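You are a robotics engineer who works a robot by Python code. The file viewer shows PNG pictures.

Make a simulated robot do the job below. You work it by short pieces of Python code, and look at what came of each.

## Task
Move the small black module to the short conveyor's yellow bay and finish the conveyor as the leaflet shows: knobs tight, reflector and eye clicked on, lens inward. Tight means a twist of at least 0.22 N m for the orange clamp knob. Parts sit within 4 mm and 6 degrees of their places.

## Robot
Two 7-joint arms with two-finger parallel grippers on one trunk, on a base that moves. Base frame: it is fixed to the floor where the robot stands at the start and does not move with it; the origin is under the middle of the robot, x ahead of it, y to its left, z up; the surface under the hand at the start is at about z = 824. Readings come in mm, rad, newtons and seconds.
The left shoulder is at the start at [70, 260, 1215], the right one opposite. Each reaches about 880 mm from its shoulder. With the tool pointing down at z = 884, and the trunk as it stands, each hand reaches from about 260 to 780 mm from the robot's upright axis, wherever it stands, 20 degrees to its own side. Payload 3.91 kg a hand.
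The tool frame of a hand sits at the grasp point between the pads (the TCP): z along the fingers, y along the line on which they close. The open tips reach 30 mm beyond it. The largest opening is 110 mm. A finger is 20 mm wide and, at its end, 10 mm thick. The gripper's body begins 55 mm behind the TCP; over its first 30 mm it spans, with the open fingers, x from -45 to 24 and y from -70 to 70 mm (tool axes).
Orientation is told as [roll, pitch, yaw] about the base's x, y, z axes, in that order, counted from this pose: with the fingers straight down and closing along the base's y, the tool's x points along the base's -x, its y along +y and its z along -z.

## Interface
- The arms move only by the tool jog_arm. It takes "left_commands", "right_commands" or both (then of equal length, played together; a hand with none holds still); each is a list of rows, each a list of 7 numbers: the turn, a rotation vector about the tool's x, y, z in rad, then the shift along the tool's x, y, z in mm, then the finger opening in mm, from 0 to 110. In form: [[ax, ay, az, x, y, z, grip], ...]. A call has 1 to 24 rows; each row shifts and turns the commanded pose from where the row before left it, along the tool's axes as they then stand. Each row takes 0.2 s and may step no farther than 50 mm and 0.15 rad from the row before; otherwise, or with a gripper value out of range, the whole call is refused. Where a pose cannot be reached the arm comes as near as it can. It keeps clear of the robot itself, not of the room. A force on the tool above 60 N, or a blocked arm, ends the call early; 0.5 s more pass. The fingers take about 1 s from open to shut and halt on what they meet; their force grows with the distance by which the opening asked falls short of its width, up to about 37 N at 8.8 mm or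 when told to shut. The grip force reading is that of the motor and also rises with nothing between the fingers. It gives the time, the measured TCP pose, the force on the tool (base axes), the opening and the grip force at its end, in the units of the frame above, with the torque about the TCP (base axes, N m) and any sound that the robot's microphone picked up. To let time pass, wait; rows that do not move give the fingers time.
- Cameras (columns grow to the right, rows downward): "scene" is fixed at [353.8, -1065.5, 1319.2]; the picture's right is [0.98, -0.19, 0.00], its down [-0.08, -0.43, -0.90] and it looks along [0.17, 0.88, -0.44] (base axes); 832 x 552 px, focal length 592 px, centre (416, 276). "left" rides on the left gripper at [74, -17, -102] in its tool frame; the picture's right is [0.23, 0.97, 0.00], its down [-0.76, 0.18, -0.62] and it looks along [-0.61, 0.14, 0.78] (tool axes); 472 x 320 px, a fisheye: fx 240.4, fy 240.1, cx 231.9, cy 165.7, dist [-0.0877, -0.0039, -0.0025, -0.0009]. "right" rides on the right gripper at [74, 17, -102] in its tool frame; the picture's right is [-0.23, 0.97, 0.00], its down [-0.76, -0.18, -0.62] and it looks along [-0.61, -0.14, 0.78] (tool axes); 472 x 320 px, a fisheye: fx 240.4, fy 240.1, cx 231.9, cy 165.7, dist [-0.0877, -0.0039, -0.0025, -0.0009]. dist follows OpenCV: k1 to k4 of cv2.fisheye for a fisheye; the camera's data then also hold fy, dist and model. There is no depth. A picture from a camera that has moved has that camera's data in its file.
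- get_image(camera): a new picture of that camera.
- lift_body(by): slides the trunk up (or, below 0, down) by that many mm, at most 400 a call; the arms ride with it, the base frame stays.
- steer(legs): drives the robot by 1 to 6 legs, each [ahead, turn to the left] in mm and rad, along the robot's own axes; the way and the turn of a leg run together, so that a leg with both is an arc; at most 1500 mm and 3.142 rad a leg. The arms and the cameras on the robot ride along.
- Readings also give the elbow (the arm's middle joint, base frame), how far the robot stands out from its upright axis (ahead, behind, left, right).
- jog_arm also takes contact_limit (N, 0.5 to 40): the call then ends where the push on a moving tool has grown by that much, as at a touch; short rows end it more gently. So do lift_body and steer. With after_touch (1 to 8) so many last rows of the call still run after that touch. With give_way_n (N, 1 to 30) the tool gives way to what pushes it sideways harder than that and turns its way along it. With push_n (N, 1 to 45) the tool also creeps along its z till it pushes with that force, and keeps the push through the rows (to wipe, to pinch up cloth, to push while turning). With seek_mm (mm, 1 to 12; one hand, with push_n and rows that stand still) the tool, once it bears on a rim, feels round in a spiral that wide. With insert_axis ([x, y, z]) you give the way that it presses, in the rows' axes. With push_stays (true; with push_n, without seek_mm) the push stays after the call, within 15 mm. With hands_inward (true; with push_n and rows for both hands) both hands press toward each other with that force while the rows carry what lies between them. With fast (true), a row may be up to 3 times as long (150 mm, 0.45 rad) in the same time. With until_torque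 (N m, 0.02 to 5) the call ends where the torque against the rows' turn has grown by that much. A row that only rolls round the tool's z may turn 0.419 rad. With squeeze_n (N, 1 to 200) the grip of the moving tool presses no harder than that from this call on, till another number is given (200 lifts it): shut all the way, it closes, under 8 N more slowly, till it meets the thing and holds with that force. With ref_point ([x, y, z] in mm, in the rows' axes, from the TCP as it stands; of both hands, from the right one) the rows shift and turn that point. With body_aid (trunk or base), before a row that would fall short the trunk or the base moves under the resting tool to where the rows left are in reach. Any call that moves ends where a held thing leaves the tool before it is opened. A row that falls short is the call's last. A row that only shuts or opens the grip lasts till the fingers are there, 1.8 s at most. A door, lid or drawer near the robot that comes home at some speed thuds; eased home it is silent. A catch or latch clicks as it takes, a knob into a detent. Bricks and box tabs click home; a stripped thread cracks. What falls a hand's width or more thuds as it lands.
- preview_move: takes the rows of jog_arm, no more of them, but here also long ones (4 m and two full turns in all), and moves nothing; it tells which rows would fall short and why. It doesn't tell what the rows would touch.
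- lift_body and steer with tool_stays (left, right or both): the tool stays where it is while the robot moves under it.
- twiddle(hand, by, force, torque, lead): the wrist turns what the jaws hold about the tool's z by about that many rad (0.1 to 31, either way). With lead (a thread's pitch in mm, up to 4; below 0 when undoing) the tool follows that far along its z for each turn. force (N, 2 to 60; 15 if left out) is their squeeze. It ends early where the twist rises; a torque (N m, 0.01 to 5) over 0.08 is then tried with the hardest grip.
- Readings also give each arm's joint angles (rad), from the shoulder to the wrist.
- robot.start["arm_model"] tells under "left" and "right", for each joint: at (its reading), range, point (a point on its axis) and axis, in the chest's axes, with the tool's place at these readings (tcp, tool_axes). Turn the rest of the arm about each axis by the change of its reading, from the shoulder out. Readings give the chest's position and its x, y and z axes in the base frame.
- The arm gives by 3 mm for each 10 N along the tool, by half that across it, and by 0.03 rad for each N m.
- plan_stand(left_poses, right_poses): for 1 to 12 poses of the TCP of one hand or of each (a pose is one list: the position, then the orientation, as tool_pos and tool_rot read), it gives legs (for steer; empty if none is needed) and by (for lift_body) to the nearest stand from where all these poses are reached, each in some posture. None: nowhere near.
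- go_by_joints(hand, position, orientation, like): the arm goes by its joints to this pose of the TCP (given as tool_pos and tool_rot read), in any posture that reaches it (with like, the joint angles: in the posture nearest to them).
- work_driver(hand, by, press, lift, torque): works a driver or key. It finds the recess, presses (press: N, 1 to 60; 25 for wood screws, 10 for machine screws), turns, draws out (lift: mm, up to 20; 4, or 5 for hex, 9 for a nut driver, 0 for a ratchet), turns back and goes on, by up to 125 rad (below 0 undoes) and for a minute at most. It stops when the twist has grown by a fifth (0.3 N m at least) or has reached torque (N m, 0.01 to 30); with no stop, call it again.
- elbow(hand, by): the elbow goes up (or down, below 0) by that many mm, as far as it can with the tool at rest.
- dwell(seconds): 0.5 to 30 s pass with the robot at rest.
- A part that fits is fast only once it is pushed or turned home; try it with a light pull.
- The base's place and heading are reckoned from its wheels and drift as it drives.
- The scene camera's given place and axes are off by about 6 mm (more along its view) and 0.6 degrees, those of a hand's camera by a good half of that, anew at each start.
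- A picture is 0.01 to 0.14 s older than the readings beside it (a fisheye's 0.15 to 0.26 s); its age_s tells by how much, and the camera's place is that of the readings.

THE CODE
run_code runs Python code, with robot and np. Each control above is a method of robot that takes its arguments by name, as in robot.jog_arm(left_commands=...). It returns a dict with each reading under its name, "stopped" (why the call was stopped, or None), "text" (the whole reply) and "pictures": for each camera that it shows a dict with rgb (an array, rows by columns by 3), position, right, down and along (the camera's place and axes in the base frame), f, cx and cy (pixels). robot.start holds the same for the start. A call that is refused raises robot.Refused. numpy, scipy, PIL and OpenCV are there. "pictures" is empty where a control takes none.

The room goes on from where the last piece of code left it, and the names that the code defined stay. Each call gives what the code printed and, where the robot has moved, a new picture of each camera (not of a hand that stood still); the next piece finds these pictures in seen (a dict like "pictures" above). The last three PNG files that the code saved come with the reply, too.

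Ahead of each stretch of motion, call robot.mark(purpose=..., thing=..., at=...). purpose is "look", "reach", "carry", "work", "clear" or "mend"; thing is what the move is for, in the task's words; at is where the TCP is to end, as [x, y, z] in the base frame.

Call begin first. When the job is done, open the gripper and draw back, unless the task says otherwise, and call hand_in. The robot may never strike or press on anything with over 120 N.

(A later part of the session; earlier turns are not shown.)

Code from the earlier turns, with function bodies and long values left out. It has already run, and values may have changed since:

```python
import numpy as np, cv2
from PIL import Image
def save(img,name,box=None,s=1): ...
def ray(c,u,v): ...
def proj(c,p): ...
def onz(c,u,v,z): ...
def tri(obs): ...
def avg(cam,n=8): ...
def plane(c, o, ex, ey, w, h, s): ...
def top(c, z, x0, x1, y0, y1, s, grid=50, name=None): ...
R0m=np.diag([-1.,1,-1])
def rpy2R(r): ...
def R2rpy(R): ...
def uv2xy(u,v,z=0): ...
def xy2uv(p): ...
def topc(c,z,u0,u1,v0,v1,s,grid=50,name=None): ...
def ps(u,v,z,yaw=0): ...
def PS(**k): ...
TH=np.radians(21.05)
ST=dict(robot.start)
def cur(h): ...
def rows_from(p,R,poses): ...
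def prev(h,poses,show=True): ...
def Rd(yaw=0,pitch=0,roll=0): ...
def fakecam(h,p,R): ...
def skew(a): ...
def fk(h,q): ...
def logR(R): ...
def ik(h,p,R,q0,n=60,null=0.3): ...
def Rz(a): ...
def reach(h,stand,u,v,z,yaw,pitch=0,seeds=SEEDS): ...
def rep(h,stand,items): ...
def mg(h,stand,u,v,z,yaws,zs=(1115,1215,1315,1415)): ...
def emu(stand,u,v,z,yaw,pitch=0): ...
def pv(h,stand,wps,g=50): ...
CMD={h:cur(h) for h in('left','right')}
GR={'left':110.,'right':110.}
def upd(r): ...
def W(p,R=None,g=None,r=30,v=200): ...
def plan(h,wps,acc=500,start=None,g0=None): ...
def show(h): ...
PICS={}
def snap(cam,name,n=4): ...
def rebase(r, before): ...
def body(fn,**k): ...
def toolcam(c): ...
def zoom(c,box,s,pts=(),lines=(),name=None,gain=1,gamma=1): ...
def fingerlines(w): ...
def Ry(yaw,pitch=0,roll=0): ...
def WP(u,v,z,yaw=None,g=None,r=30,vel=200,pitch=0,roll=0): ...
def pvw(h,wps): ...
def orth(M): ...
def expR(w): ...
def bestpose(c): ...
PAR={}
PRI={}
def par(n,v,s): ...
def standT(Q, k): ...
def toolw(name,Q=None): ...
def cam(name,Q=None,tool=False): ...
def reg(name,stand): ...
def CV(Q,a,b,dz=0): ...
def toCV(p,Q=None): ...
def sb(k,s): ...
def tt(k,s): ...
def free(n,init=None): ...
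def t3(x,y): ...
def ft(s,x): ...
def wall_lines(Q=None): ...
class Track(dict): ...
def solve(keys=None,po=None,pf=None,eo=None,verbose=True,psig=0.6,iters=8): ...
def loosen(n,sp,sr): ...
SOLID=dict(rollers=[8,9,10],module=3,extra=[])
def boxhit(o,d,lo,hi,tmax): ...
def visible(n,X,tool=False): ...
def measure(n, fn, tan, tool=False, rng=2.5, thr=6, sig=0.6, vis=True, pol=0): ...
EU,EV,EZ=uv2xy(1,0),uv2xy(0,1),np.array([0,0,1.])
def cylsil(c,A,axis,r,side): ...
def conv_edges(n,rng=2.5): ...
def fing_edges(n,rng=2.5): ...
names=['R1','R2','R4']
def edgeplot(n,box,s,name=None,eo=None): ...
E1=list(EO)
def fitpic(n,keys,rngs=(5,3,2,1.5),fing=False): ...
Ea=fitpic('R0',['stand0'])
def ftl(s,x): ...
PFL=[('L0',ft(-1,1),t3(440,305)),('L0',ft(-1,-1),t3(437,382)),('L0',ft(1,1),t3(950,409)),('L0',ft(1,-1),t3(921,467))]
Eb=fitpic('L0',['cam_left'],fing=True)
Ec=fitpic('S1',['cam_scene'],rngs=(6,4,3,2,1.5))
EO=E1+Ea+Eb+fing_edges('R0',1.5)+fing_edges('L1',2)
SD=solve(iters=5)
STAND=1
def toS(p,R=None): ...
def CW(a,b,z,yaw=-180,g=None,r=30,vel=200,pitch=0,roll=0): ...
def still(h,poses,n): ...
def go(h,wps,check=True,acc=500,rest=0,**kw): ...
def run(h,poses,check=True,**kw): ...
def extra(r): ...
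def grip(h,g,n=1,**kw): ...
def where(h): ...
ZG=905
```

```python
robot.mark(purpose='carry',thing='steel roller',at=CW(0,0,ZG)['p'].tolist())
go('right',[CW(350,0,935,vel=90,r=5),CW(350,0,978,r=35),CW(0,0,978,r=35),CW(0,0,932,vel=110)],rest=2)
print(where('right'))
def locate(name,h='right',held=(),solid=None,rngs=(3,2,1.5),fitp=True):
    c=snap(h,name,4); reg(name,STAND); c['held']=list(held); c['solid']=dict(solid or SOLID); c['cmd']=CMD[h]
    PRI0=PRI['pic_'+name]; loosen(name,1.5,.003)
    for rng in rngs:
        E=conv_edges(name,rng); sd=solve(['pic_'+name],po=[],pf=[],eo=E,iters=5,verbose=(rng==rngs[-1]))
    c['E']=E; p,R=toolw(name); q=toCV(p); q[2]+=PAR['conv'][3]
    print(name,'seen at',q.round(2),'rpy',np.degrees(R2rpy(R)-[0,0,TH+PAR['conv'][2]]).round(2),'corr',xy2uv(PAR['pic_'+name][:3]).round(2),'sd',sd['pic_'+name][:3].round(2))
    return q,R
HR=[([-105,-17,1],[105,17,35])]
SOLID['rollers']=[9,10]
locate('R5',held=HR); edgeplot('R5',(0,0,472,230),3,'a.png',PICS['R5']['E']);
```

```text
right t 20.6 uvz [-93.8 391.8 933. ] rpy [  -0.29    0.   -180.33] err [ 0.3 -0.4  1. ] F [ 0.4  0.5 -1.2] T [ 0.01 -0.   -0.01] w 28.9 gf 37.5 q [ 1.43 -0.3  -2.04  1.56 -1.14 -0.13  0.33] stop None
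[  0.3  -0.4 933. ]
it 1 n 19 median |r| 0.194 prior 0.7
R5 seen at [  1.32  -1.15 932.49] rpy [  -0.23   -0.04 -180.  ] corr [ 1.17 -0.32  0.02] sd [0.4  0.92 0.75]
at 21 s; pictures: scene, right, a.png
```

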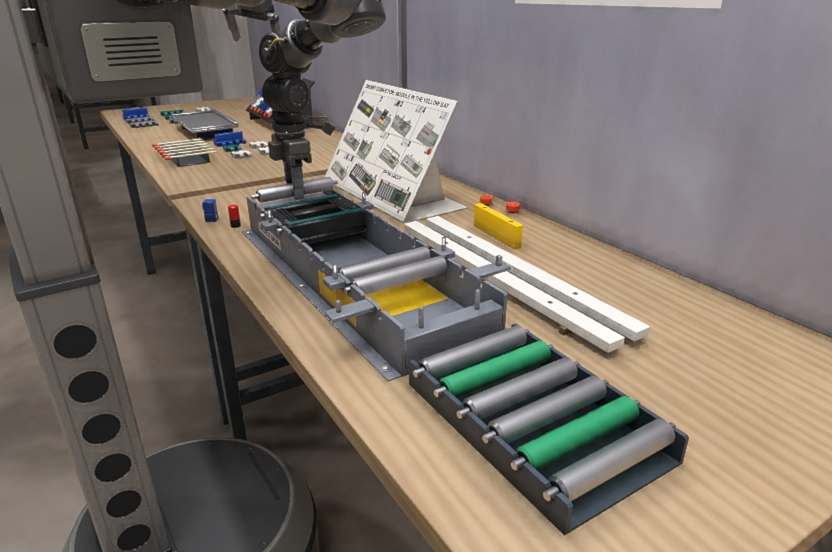

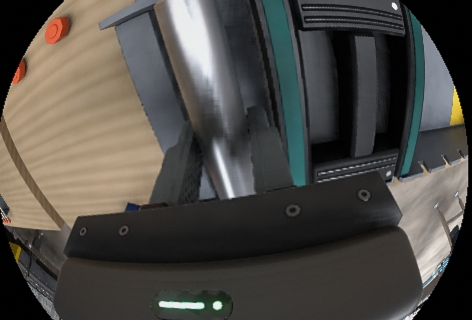

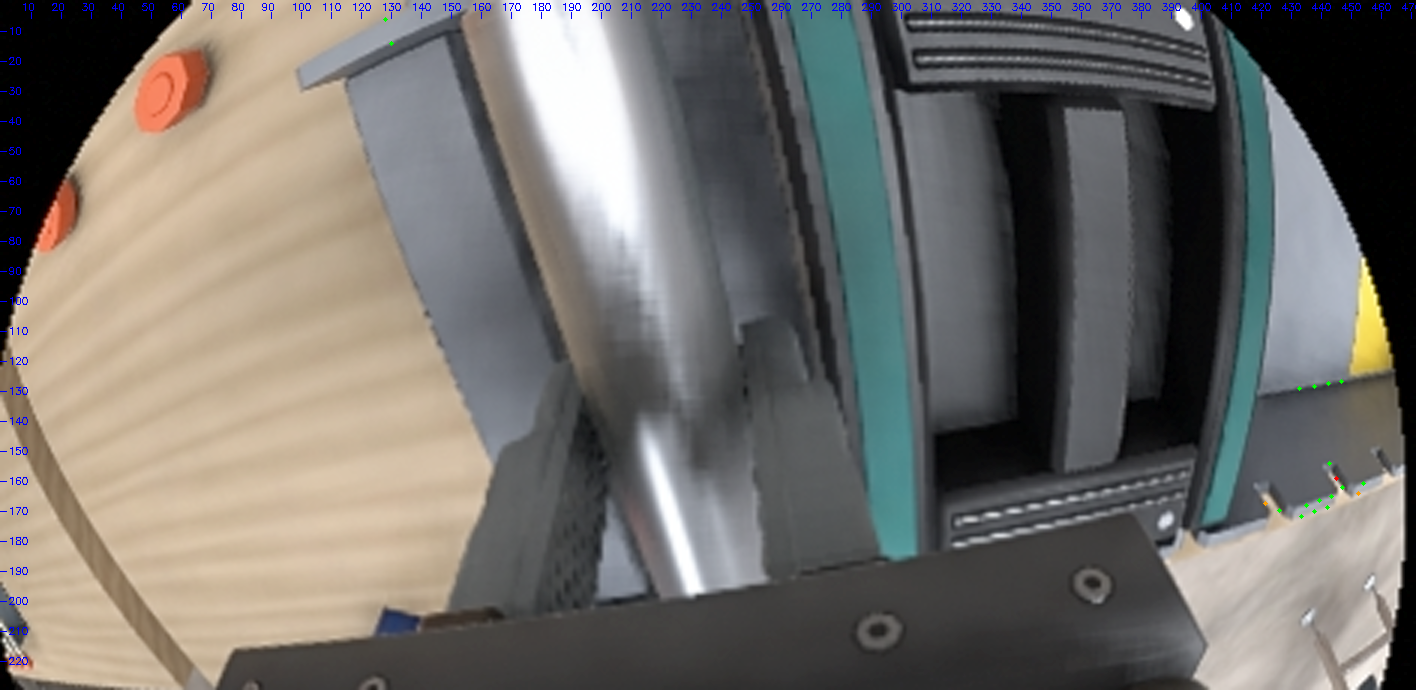

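```python
def T(*obs):
    p,res=tri([(cam(n),u,v) for n,u,v in obs]); q=toCV(p); q[2]+=PAR['conv'][3]; return q.round(1),[r.tolist() for r in res]
def OZ(n,u,v,z):
    q=toCV(onz(cam(n),u,v,z)); q[2]=z; return q.round(1)
def topv(n,z,a0,a1,b0,b1,s,grid=20,gamma=1):
    c=cam(n); o=CV(PAR,a0,b1,0).copy(); o[2]=z; ea=CV(PAR,1,0)-CV(PAR,0,0); eb=CV(PAR,0,1)-CV(PAR,0,0)
    im=plane(c,o,ea,-eb,a1-a0,b1-b0,s); im=(255*(im/255.)**gamma).astype(np.uint8)
    for b in np.arange(np.ceil(b0/grid)*grid,b1,grid):
        r=int((b1-b)*s); cv2.putText(im,str(int(b)),(2,r+4),0,0.35,(255,0,0),1)
        for a in np.arange(np.ceil(a0/grid)*grid,a1,grid): cv2.drawMarker(im,(int((a-a0)*s),r),(255,0,0),cv2.MARKER_CROSS,5,1)
    for a in np.arange(np.ceil(a0/grid)*grid,a1,grid): cv2.putText(im,str(int(a)),(int((a-a0)*s)-10,10),0,0.35,(255,0,0),1)
    return im
print('block outer',T(('R5',115,27),('L0',309.5,117)),'inner',T(('R5',151,12),('L0',297.3,117)))
print('handle',T(('R5',354,36),('L0',*t3(710,338))),T(('R5',374,37),('L0',*t3(682,340))))
Image.fromarray(np.hstack([topv(n,900,-70,190,-110,110,3,gamma=.6) for n in('R5','L0')])).save('a.png')
Image.fromarray(np.hstack([topv(n,900,-70,190,-110,110,3,gamma=.6) for n in('R4','R1')])).save('b.png')
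```

```text
block outer (array([-58.1,  86.2, 879.2]), [[-0.8, 0.1], [-0.3, -0.1]]) inner (array([-30.8,  85.2, 876.9]), [[-1.8, 0.4], [-0.6, -0.1]])
handle (array([ 91.3,  47.4, 903.4]), [[1.1, -0.7], [0.3, -0.4]]) (array([109.1,  47.2, 901. ]), [[1.1, -0.8], [0.4, -0.5]])
at 21 s; pictures: a.png, b.png
```

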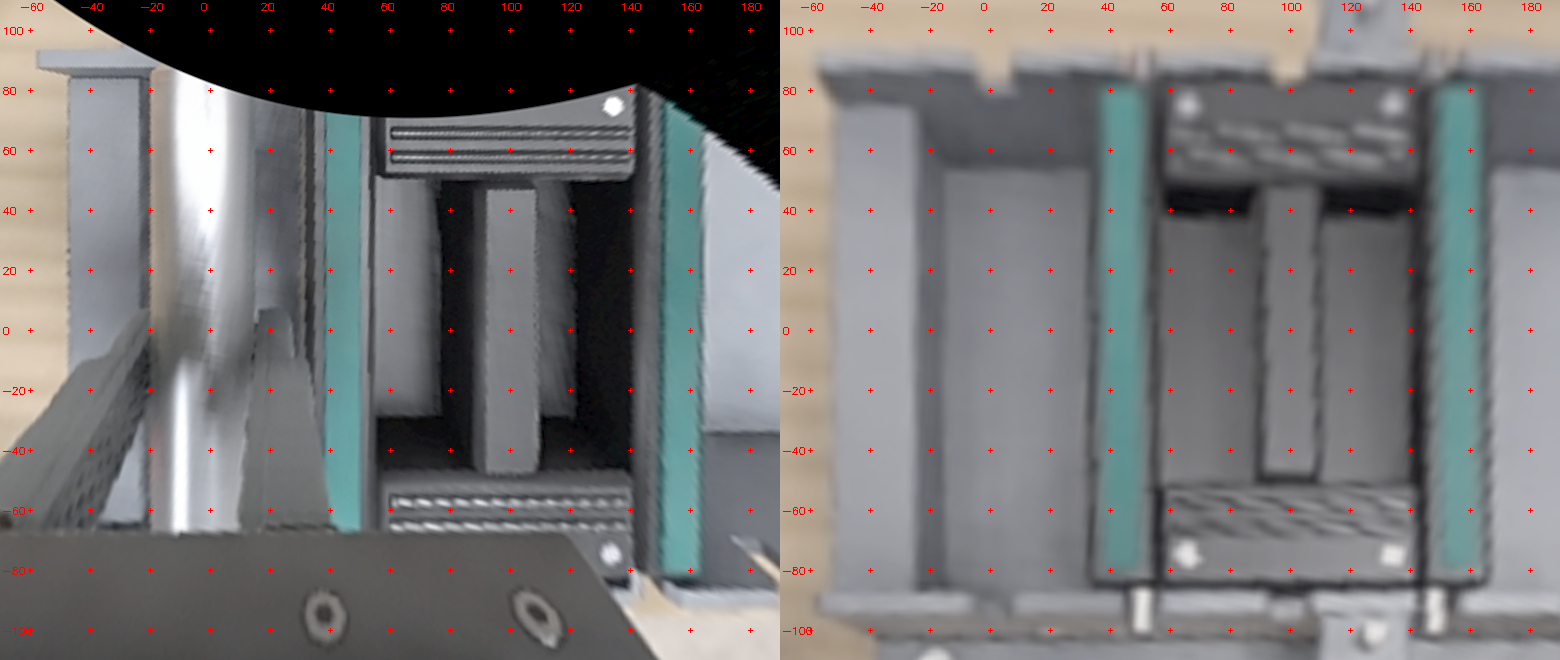

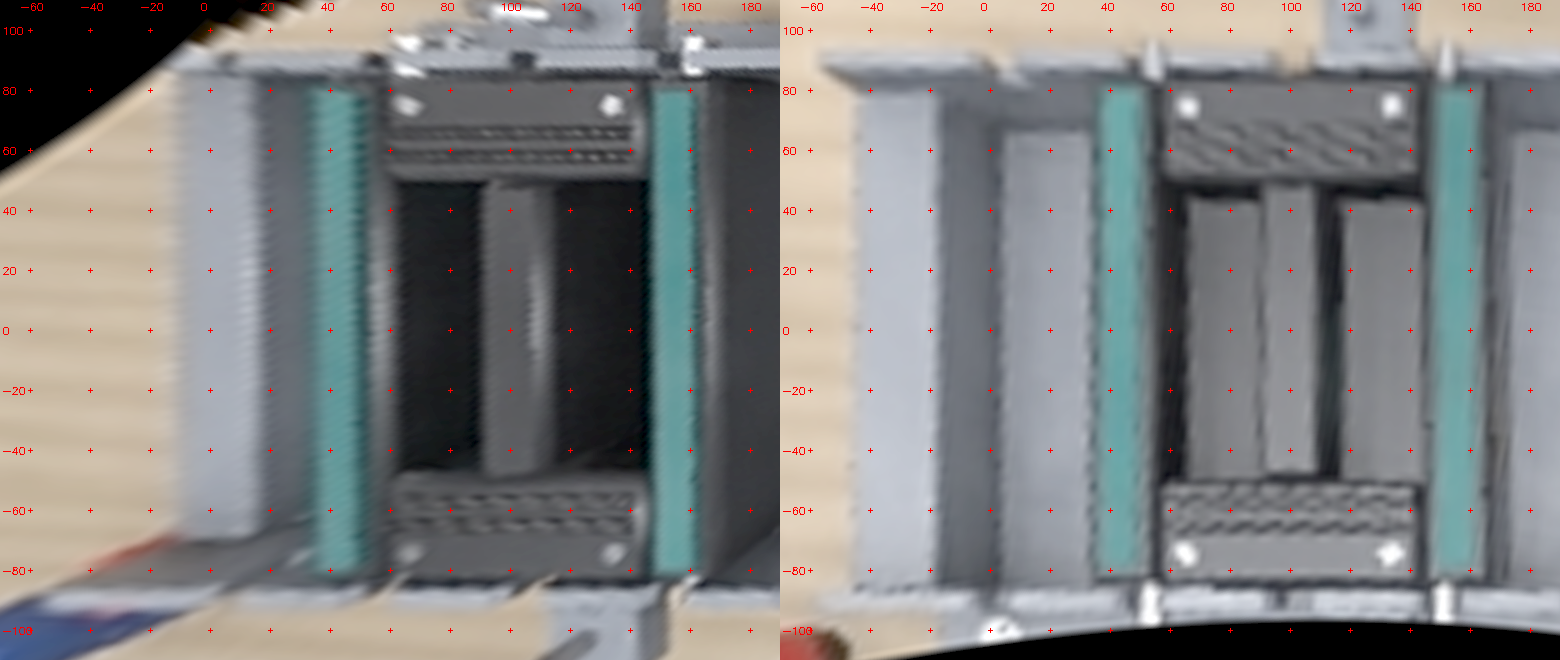

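```python
r=go('right',[CW(-0.6,0,920,vel=40,r=2),CW(-0.6,0,903.5,vel=25)],contact_limit=8)
print(where('right'))
```

```text
right t 22.1 uvz [-95.  392.  903.7] rpy [  -0.34   -0.17 -180.33] err [-0.2 -0.3  0.2] F [ 0.1  0.4 -0.6] T [ 0.04  0.   -0.04] w 28.9 gf 36.9 q [ 1.34 -0.29 -2.03  1.47 -1.15 -0.18  0.25] stop None
[ -0.8  -0.3 903.7]
at 22 s; pictures: scene, right
```

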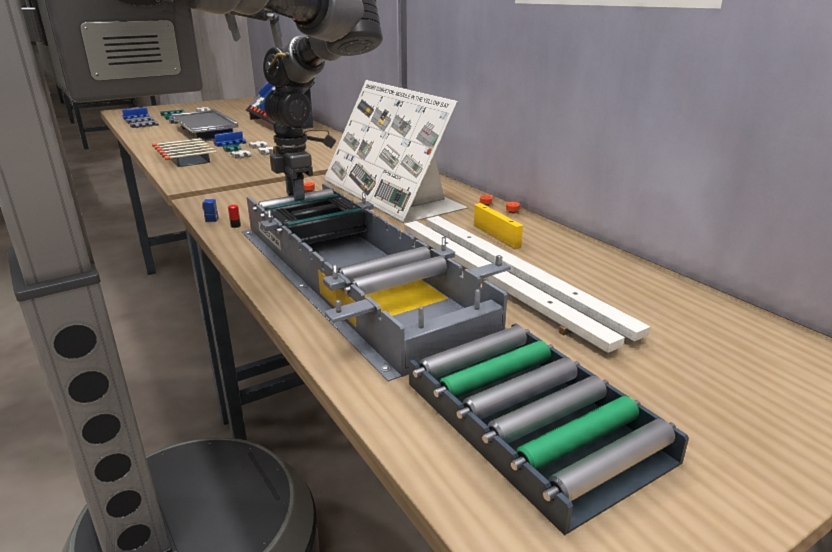

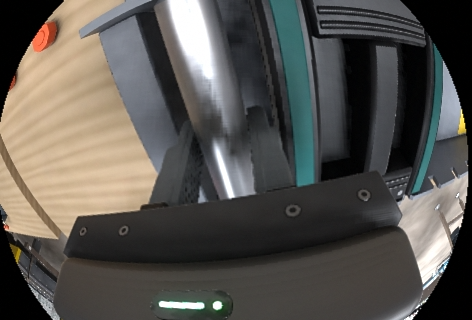

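```python
def release_to(a0,wps,g=36,thing='steel roller',z0=940):
    robot.mark(purpose='clear',thing=thing,at=CW(a0,0,z0)['p'].tolist())
    grip('right',g,1)
def pick_after(a0,a1,thing,b1=0,zg=ZG,zt=962,yaw=-180,rest=0):
    robot.mark(purpose='reach',thing=thing,at=CW(a1,b1,zg)['p'].tolist())
    r=go('right',[CW(a0,0,930,vel=110,r=4),CW(a0,0,zt,g=39,r=25),CW(a1,b1,zt,yaw,r=25),CW(a1,b1,zg+30,yaw,r=3),CW(a1,b1,zg,yaw,vel=70)])
    assert not r['stopped']; print(where('right'))
    grip('right',0,2); assert 27<ST['right_gripper_width']<31
def place(a0,a1,thing,b0=0,z0=ZG,b1=0,yaw0=-180,zt=976,zend=904.3,da=-0.3):
    robot.mark(purpose='carry',thing=thing,at=CW(a1,b1,ZG)['p'].tolist())
    rr=min(32,abs(a1-a0)/2)
    r=go('right',[CW(a0,b0,z0+28,yaw0,vel=90,r=4),CW(a0,b0,zt,yaw0,r=rr),CW(a1+da,b1,zt,r=rr),CW(a1+da,b1,928,vel=120)])
    assert not r['stopped']; print(where('right'))
    r=go('right',[CW(a1+da,b1,zend,vel=25)],contact_limit=8); print(where('right'))
    assert where('right')[2]<906.5
release_to(0,None,35)
pick_after(0,400,'steel roller in the yellow bay')
place(400,200,'steel roller')
release_to(200,None)
pick_after(200,450,'steel roller in the yellow bay')
place(450,250,'steel roller')
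```

```text
right t 23.0 uvz [-93.4 390.8 903.8] rpy [  -0.17   -0.06 -180.39] err [ 1.4 -1.5  0.3] F [-0.2 -0.   0. ] T [-0.01 -0.01 -0.01] w 34.9 gf 0.1 q [ 1.34 -0.29 -2.03  1.47 -1.15 -0.18  0.25] stop None
right t 27.2 uvz [307.5 388.9 902.7] rpy [  -0.29   -0.06 -180.27] err [ 1.7 -1.  -2.3] F [ 0.1  0.2 -0.7] T [ 0.03  0.01 -0.02] w 39.2 gf 0.0 q [ 1.36  0.83 -2.13  2.11 -0.99 -0.47 -0.35] stop None
[401.7  -1.  902.7]
right t 28.2 uvz [307.  388.9 902.7] rpy [  -0.29    0.06 -180.39] err [ 1.1 -1.  -2.3] F [-0.9 -0.3 -0.7] T [-0.   -0.01 -0.03] w 29.1 gf 37.4 q [ 1.36  0.83 -2.13  2.11 -0.99 -0.47 -0.35] stop None
right t 31.1 uvz [105.7 390.9 926.9] rpy [  -0.17    0.06 -180.39] err [ 0.1 -0.2 -1.1] F [ 0.2 -0.8 -1.6] T [ 0.01 -0.01 -0.01] w 29.1 gf 36.8 q [ 1.4   0.23 -2.05  2.05 -1.17 -0.38  0.26] stop None
[199.8  -0.2 926.9]
right t 32.7 uvz [106.4 391.4 905. ] rpy [  -0.29    0.06 -180.39] err [0.8 0.3 0.7] F [-2.7 -0.3 -1.2] T [0.01 0.03 0.  ] w 29.1 gf 36.6 q [ 1.35  0.23 -2.07  1.99 -1.14 -0.42  0.2 ] stop None
[200.5   0.3 905. ]
right t 33.2 uvz [107.3 390.3 903. ] rpy [  -0.29    0.06 -180.39] err [ 1.8 -0.8 -1.3] F [-0.4  0.4  0.4] T [-0.01  0.03  0.01] w 35.9 gf 0.1 q [ 1.35  0.23 -2.07  1.99 -1.14 -0.42  0.2 ] stop None
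right t 36.7 uvz [357.9 389.1 904.2] rpy [   0.06   -0.17 -180.39] err [ 2.1 -0.5 -0.8] F [-0.  -0.6  0.2] T [-0.01  0.    0.03] w 39.0 gf 0.0 q [ 1.39  0.97 -2.15  2.09 -0.95 -0.43 -0.52] stop None
[452.1  -0.5 904.2]
right t 37.5 uvz [357.4 389.9 903.3] rpy [   0.     -0.17 -180.39] err [ 1.6  0.3 -1.7] F [-1.9 -0.2  0.2] T [-0.04  0.03  0.  ] w 29.0 gf 36.8 q [ 1.39  0.97 -2.15  2.09 -0.95 -0.43 -0.52] stop None
right t 40.6 uvz [156.6 390.7 927.5] rpy [  -0.29    0.17 -180.45] err [ 1.  -0.1 -0.5] F [ 0.3 -0.2 -2. ] T [-0.01  0.   -0.01] w 29.0 gf 36.7 q [ 1.41  0.37 -2.08  2.13 -1.14 -0.42  0.18] stop None
[250.7  -0.1 927.5]
right t 42.1 uvz [156.2 390.1 904.8] rpy [  -0.29    0.17 -180.45] err [ 0.7 -0.7  0.5] F [-0.6  0.  -1. ] T [-0.16  0.03  0.15] w 29.0 gf 36.8 q [ 1.36  0.37 -2.09  2.06 -1.11 -0.45  0.12] stop None
[250.4  -0.7 904.8]
at 42 s; pictures: scene, right
```

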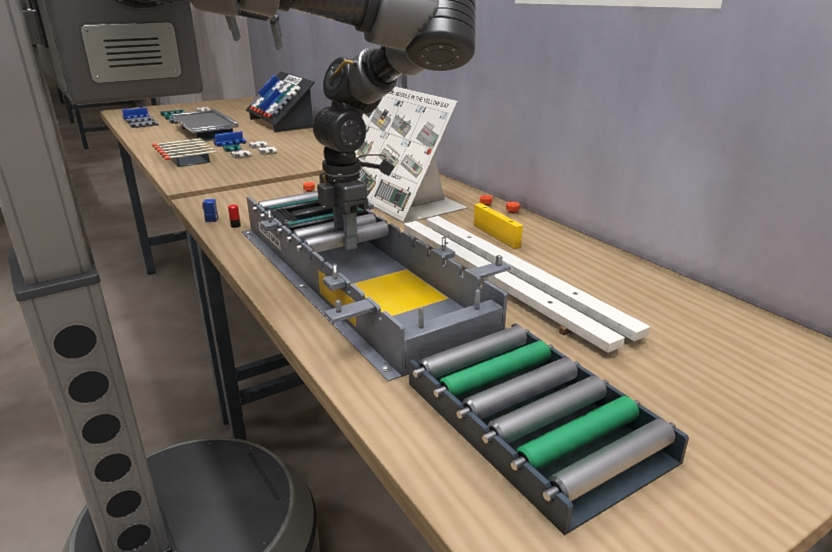

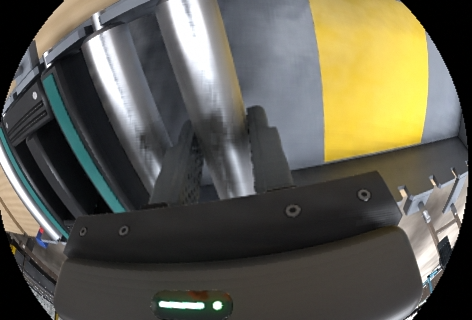

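```python
CMD['right']=(CMD['right'][0]+uv2xy(0.9,-0.5,-0.6),Rd(0,0,np.radians(-0.18))@R0m@CMD['right'][1])
release_to(250,None)
SOLID['rollers']=[1,5,6]
robot.mark(purpose='reach',thing='small black module',at=CW(100,0,907)['p'].tolist())
go('right',[CW(250.5,0,930,vel=110,r=4),CW(250.5,0,965,g=39,r=25),CW(100,0,965,r=18),CW(100,0,945)],rest=2)
locate('R6')
print('module bottom',T(('S1',365,231),('R4',*t3(335,520)))[0])
Image.fromarray(np.hstack([topv('R6',z,0,220,-110,110,3,gamma=.6) for z in(899,872)])).save('a.png')
edgeplot('R6',(0,0,472,230),3,'b.png',PICS['R6']['E']);
```

```text
right t 42.6 uvz [156.1 390.3 904.6] rpy [  -0.29    0.06 -180.39] err [-0.3 -0.   0.9] F [0.8 0.6 0.2] T [ 0.02 -0.04  0.01] w 35.7 gf 0.0 q [ 1.36  0.37 -2.09  2.06 -1.11 -0.45  0.12] stop None
right t 45.3 uvz [  5.8 391.3 946.5] rpy [  -0.29    0.17 -180.45] err [-0.  -0.4  1.5] F [-0.4 -0.4  0.2] T [-0.02  0.02 -0.03] w 38.8 gf 0.1 q [ 1.44 -0.03 -1.99  1.89 -1.2  -0.25  0.38] stop None
it 3 n 90 median |r| 0.152 prior 1.9
R6 seen at [100.83  -0.18 945.2 ] rpy [  -0.13    0.06 -180.1 ] corr [ 0.76  0.12 -1.17] sd [0.22 0.31 0.34]
module bottom [276.9   4.2 938.2]
at 45 s; pictures: scene, right, a.png, b.png
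```

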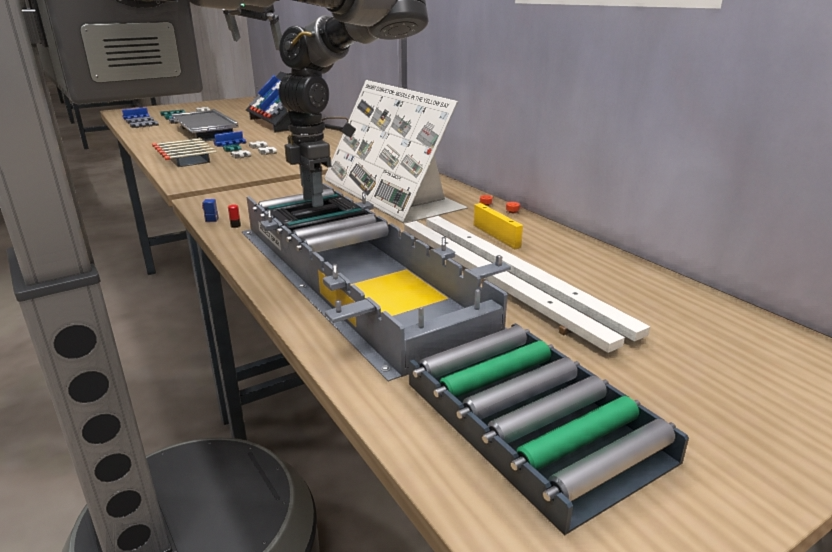

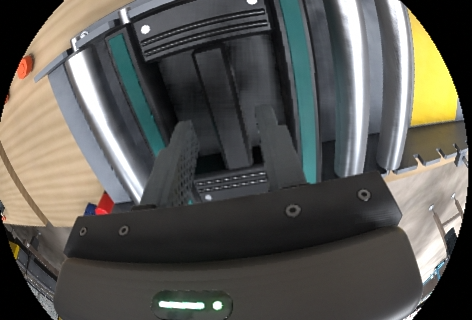

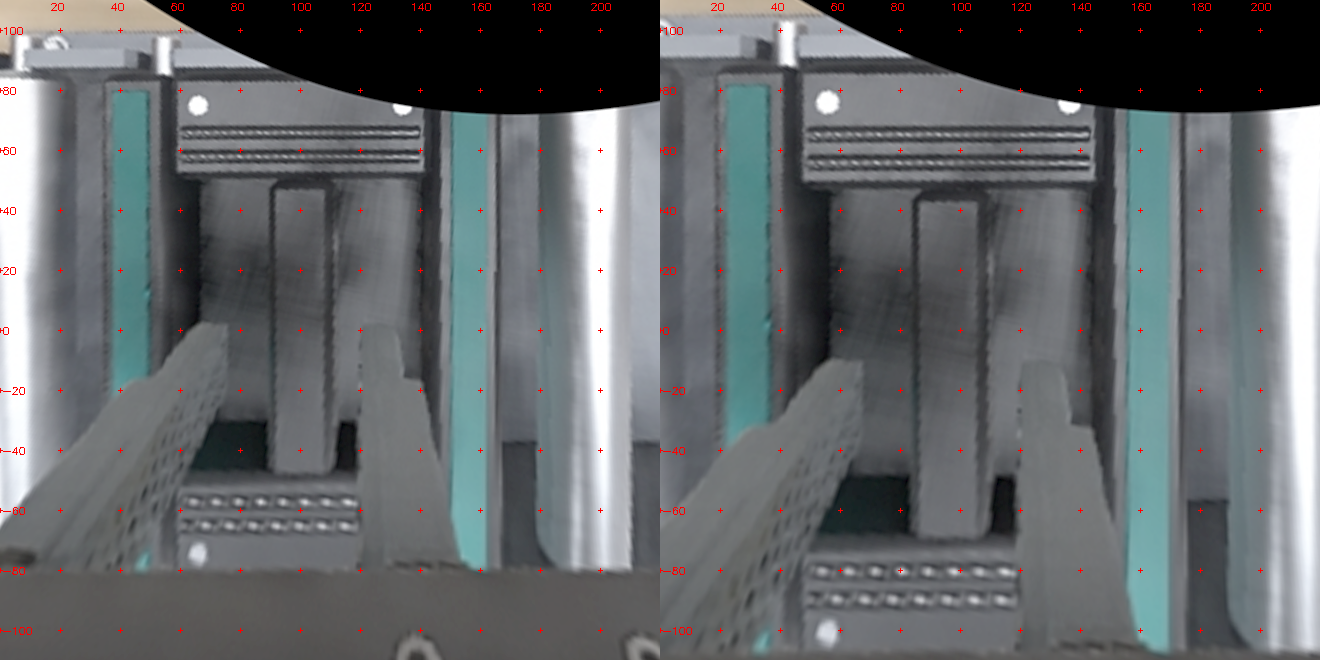

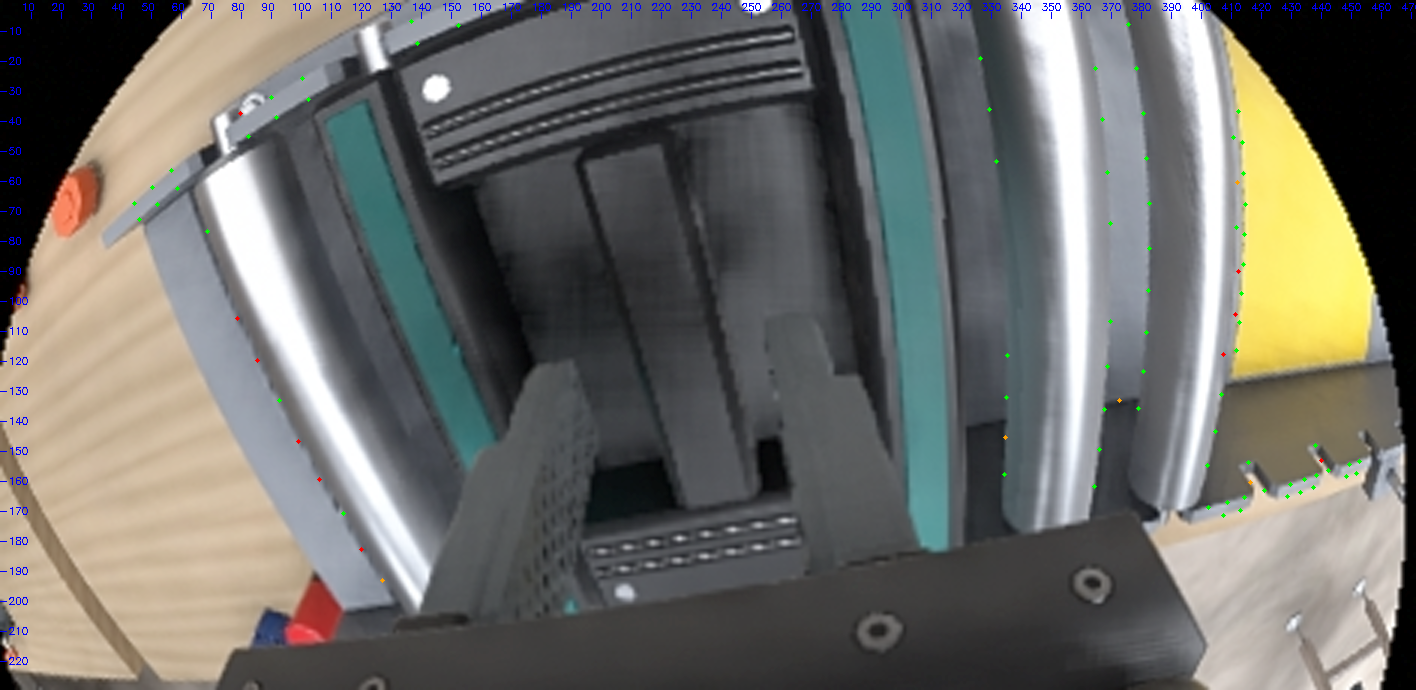

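```python
def OP(n,u,v,axis,val):
    c=cam(n); o=toCV(c['position']); d=toCV(c['position']+ray(c,u,v))-o; q=o+d*(val-o[axis])/d[axis]; q[2]+=PAR['conv'][3]; return q.round(1)
print([OP('S1',u,v,0,166) for u,v in[(364,209),(364,231),(330,239),(305,245)]])
r=go('right',[CW(99.5,0,906.5,vel=60)]); print(where('right'))
grip('right',0,2)
```

```text
[array([166. ,  82.8, 904.9]), array([166. ,  80.2, 856.2]), array([166. ,   1.5, 855.4]), array([166. , -53.5, 854.7])]
right t 46.4 uvz [  5.7 392.7 907.3] rpy [  -0.29    0.17 -180.45] err [0.4 1.  0.8] F [ 0.6  0.8 -0.4] T [ 0.02  0.   -0.01] w 38.8 gf 0.0 q [ 1.36 -0.04 -2.04  1.79 -1.16 -0.3   0.29] stop None
[ 99.9   1.  907.3]
right t 47.4 uvz [  5.8 392.7 907.2] rpy [  -0.23    0.17 -180.45] err [0.5 1.  0.7] F [0.2 1.2 0.2] T [-0.04  0.01  0.04] w 21.8 gf 36.9 q [ 1.36 -0.04 -2.04  1.79 -1.16 -0.3   0.29] stop None
at 47 s; pictures: scene, right
```

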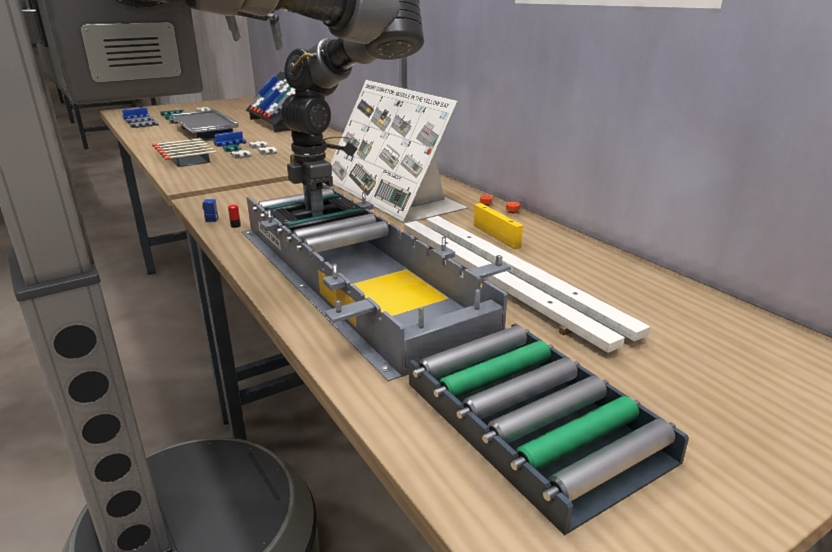

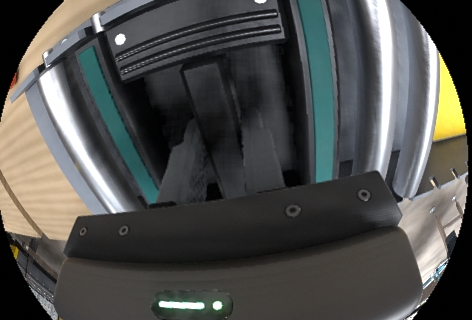

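```python
G0=snap('right','G0',3)
robot.mark(purpose='carry',thing='small black module',at=CW(400,0,907)['p'].tolist())
go('right',[CW(99.5,0,935,vel=60,r=3),CW(99.5,0,992,vel=120,r=22),CW(399.5,0,992,vel=180,r=22),CW(399.5,0,968,vel=100)],rest=2,acc=400)
print(where('right'))
SOLID['module']=0
HM=[([-88,-70,3],[88,70,58])]
locate('R7',held=HM); edgeplot('R7',(0,0,472,230),3,'a.png',PICS['R7']['E'])
save(np.vstack([G0['rgb'][:200],PICS['R7']['rgb'][:200]]),'b.png',None,2.5)
```

```text
right t 52.0 uvz [305.4 390.5 967.5] rpy [  -0.29    0.06 -180.45] err [ 0.1  0.5 -0.5] F [  1.6  -0.2 -11.1] T [-0.02 -0.02  0.  ] w 21.8 gf 37.3 q [ 1.55  0.85 -2.15  2.27 -1.1  -0.38 -0.19] stop None
[399.6   0.5 967.5]
it 2 n 111 median |r| 0.094 prior 2.3
R7 seen at [401.82   0.17 967.23] rpy [  -0.3     0.01 -180.04] corr [ 1.91 -0.44  0.03] sd [0.31 0.52 0.31]
at 52 s; pictures: scene, right, a.png, b.png
```

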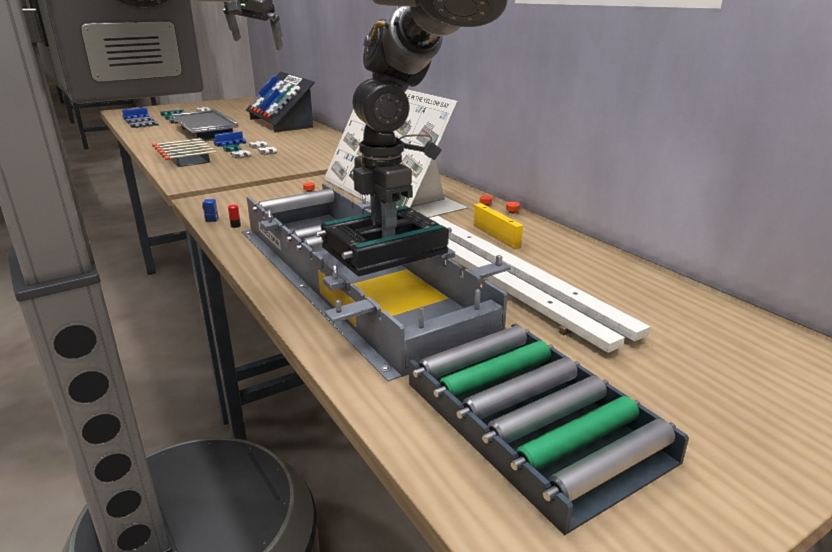

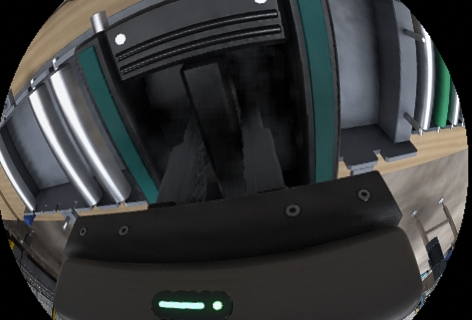

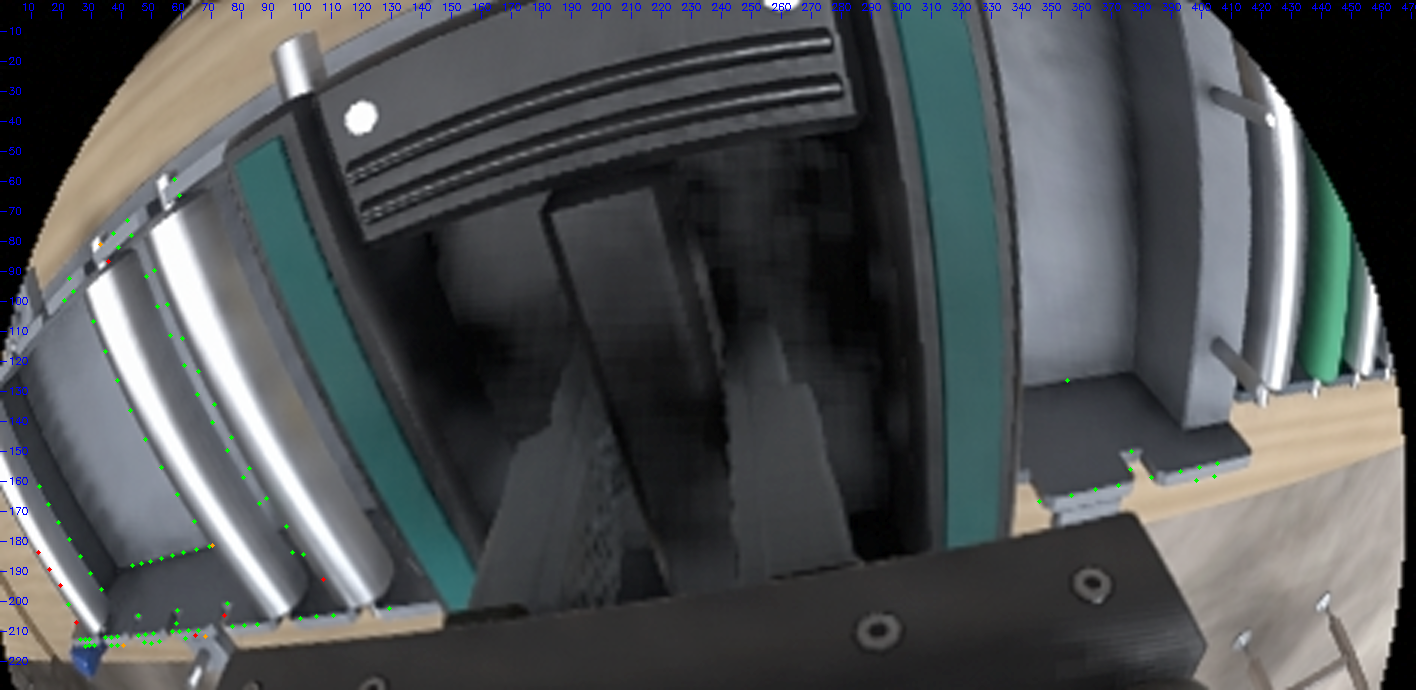

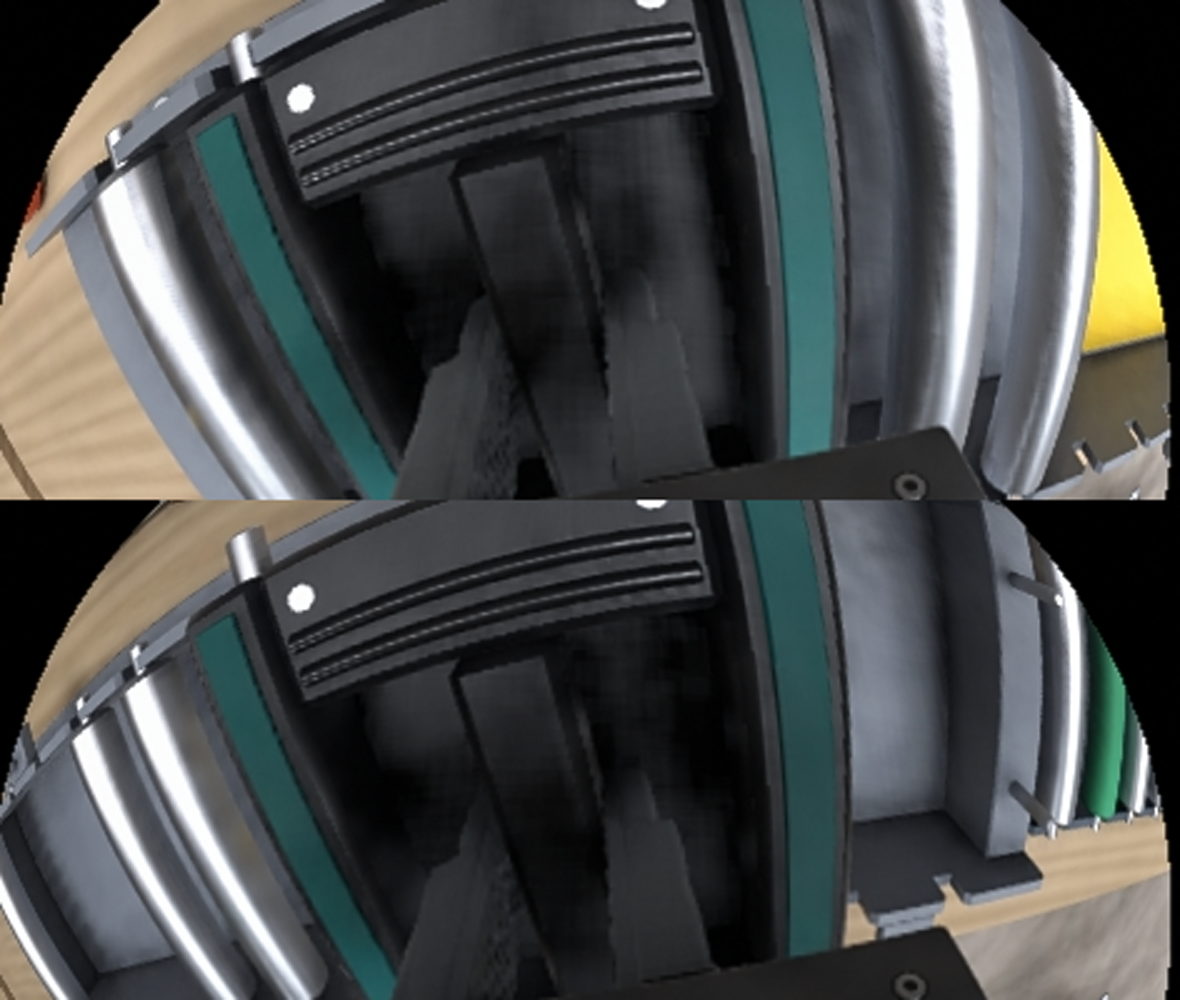

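```python
r=go('right',[CW(398.1,0.3,960,vel=25,r=3),CW(398.1,0.3,906.3,vel=25)],contact_limit=8); print(where('right'))
```

```text
right t 55.0 uvz [305.5 390.5 907.7] rpy [  -0.06   -0.11 -180.39] err [1.5 0.3 1.4] F [ 4.3 -0.7 -3.5] T [ 0.01  0.17 -0.07] w 21.8 gf 36.7 q [ 1.39  0.82 -2.15  2.12 -1.   -0.46 -0.32] stop None
[399.6   0.6 907.7]
at 55 s; pictures: scene, right
```

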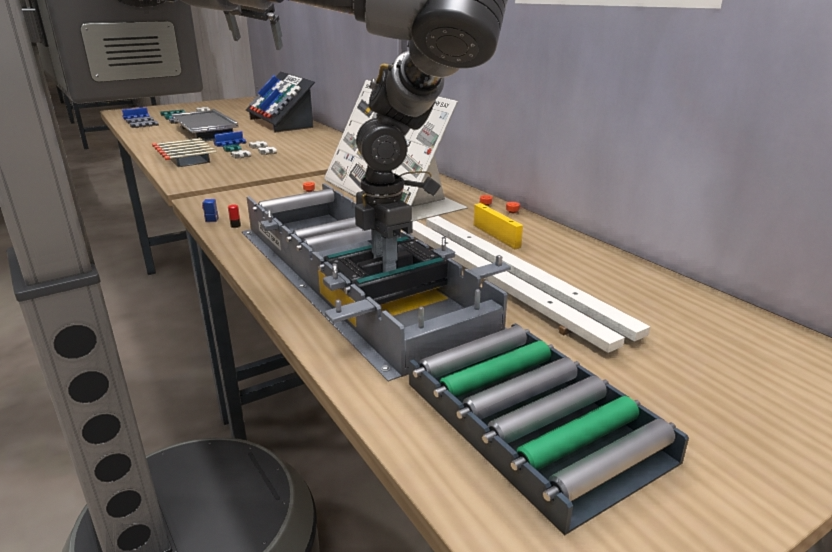

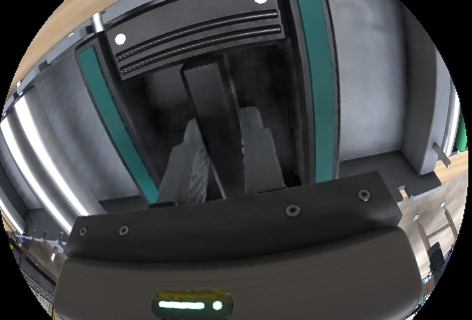

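```python
print('t1 near',T(('R1',*t3(226,184)),('R7',420.5,133)),'t2 near',T(('R1',*t3(193,207)),('R7',438.3,129.5)))
zt_=T(('R1',*t3(226,184)),('R7',420.5,133))[0][2]
for nm,(x,y) in dict(t1n=(226,184),t1f=(290,357),t2n=(193,207),t2f=(254,369),t6n=(93,283),t6f=(146,414)).items(): print(nm,OZ('R1',*t3(x,y),zt_))
Image.fromarray(np.vstack([topv(n,zt_,560,960,-120,120,3,grid=50) for n in('R1','S1')])).save('a.png')
```

```text
t1 near (array([652.7, -94.9, 857.3]), [[0.1, -0.1], [0.1, 0.0]]) t2 near (array([700.5, -92.8, 859.3]), [[0.1, -0.1], [0.1, -0.0]])
t1n [653.  -94.9 857.3]
t1f [650.5  92.6 857.3]
t2n [702.7 -92.7 857.3]
t2f [700.9  91.5 857.3]
t6n [907.6 -91.2 857.3]
t6f [904.   91.3 857.3]
at 55 s; pictures: a.png
```

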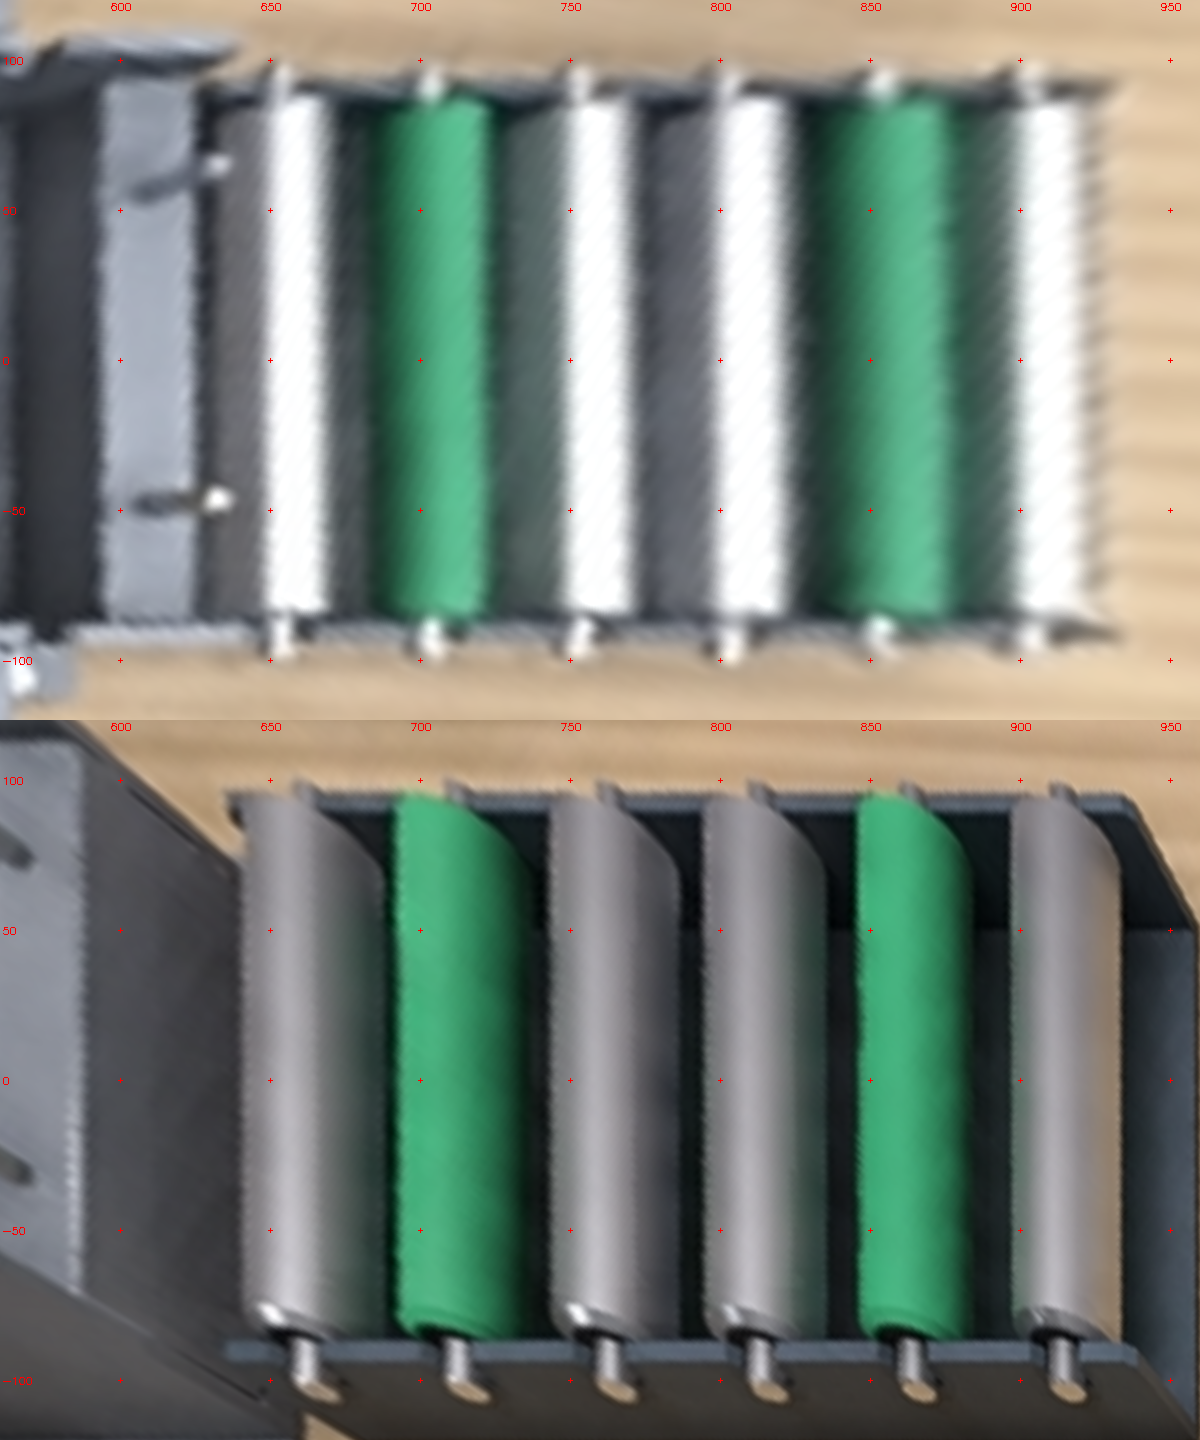

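```python
release_to(400,None,36,'small black module')
SOLID['module']=9
robot.mark(purpose='reach',thing='green roller',at=CW(700,0,873)['p'].tolist())
go('right',[CW(399,0,932,vel=110,r=4),CW(399,0,965,g=39,r=25),CW(700,0,965,r=20),CW(700,0,945)],rest=2)
locate('R8')
par('tray',[650,0,0,855],[5,5,.02,5]); par('trayw',[87.5,93.5,2],[3,3,4]); par('rlen',[85,100],[2,2])
def TR_(Q,a,b,dz=0):
    a0,b0,t,z=Q['tray']; a,b,dz=np.broadcast_arrays(a,b,dz)
    p=CV(Q,a0+a*np.cos(t)-b*np.sin(t),b0+a*np.sin(t)+b*np.cos(t),0); p[...,2]=z+dz; return p
def tray_edges(n,ks,rng=2.5):
    E=[]
    for k in ks:
        for sd in(1,-1): E+=measure(n,lambda Q,c,k=k,sd=sd:cylsil(c,TR_(Q,50*(k-1),np.arange(-70,71,14.)),TR_(Q,0,1)-TR_(Q,0,0),Q['rol'][1],sd),EV,rng=rng,sig=1.0)
    return E
for rng in(5,3,2):
    Et=tray_edges('R8',[1,2,3,4,5],rng)+tray_edges('R7',[1,2],rng); sd=solve(['tray'],po=[],pf=[],eo=Et)
print(PAR['tray'],sd)
edgeplot('R8',(0,0,472,230),3,'a.png',Et+PICS['R8']['E'])
Image.fromarray(topv('R8',PAR['tray'][3]+2,560,960,-120,120,3.5,grid=50)).save('b.png')
```

```text
right t 57.0 uvz [305.6 390.5 907.3] rpy [  -0.46    0.06 -180.27] err [1.7 0.3 1. ] F [-0.5 -0.5 -0.5] T [ 0.01  0.01 -0.03] w 35.9 gf 0.0 q [ 1.38  0.83 -2.14  2.12 -0.98 -0.46 -0.34] stop None
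right t 60.3 uvz [606.8 387.9 942.9] rpy [  -0.46    0.11 -180.27] err [ 1.  -0.2 -2.1] F [-0.2  0.5 -0.3] T [0. 0. 0.] w 38.8 gf 0.0 q [ 1.51  1.44 -2.11  1.64 -0.97 -0.04 -1.34] stop None
it 4 n 32 median |r| 0.147 prior 2.4
R8 seen at [701.7   -0.12 940.69] rpy [  -0.24    0.12 -179.97] corr [ 0.77  0.05 -1.63] sd [0.42 0.92 1.01]
it 7 n 81 median |r| 1.759 prior 0.5
it 7 n 65 median |r| 1.255 prior 0.5
it 7 n 59 median |r| 0.882 prior 0.3
[650.15   -0.003   0.001 857.73 ] {'tray': array([0.325, 4.998, 0.006, 0.662])}
at 60 s; pictures: scene, right, a.png, b.png
```

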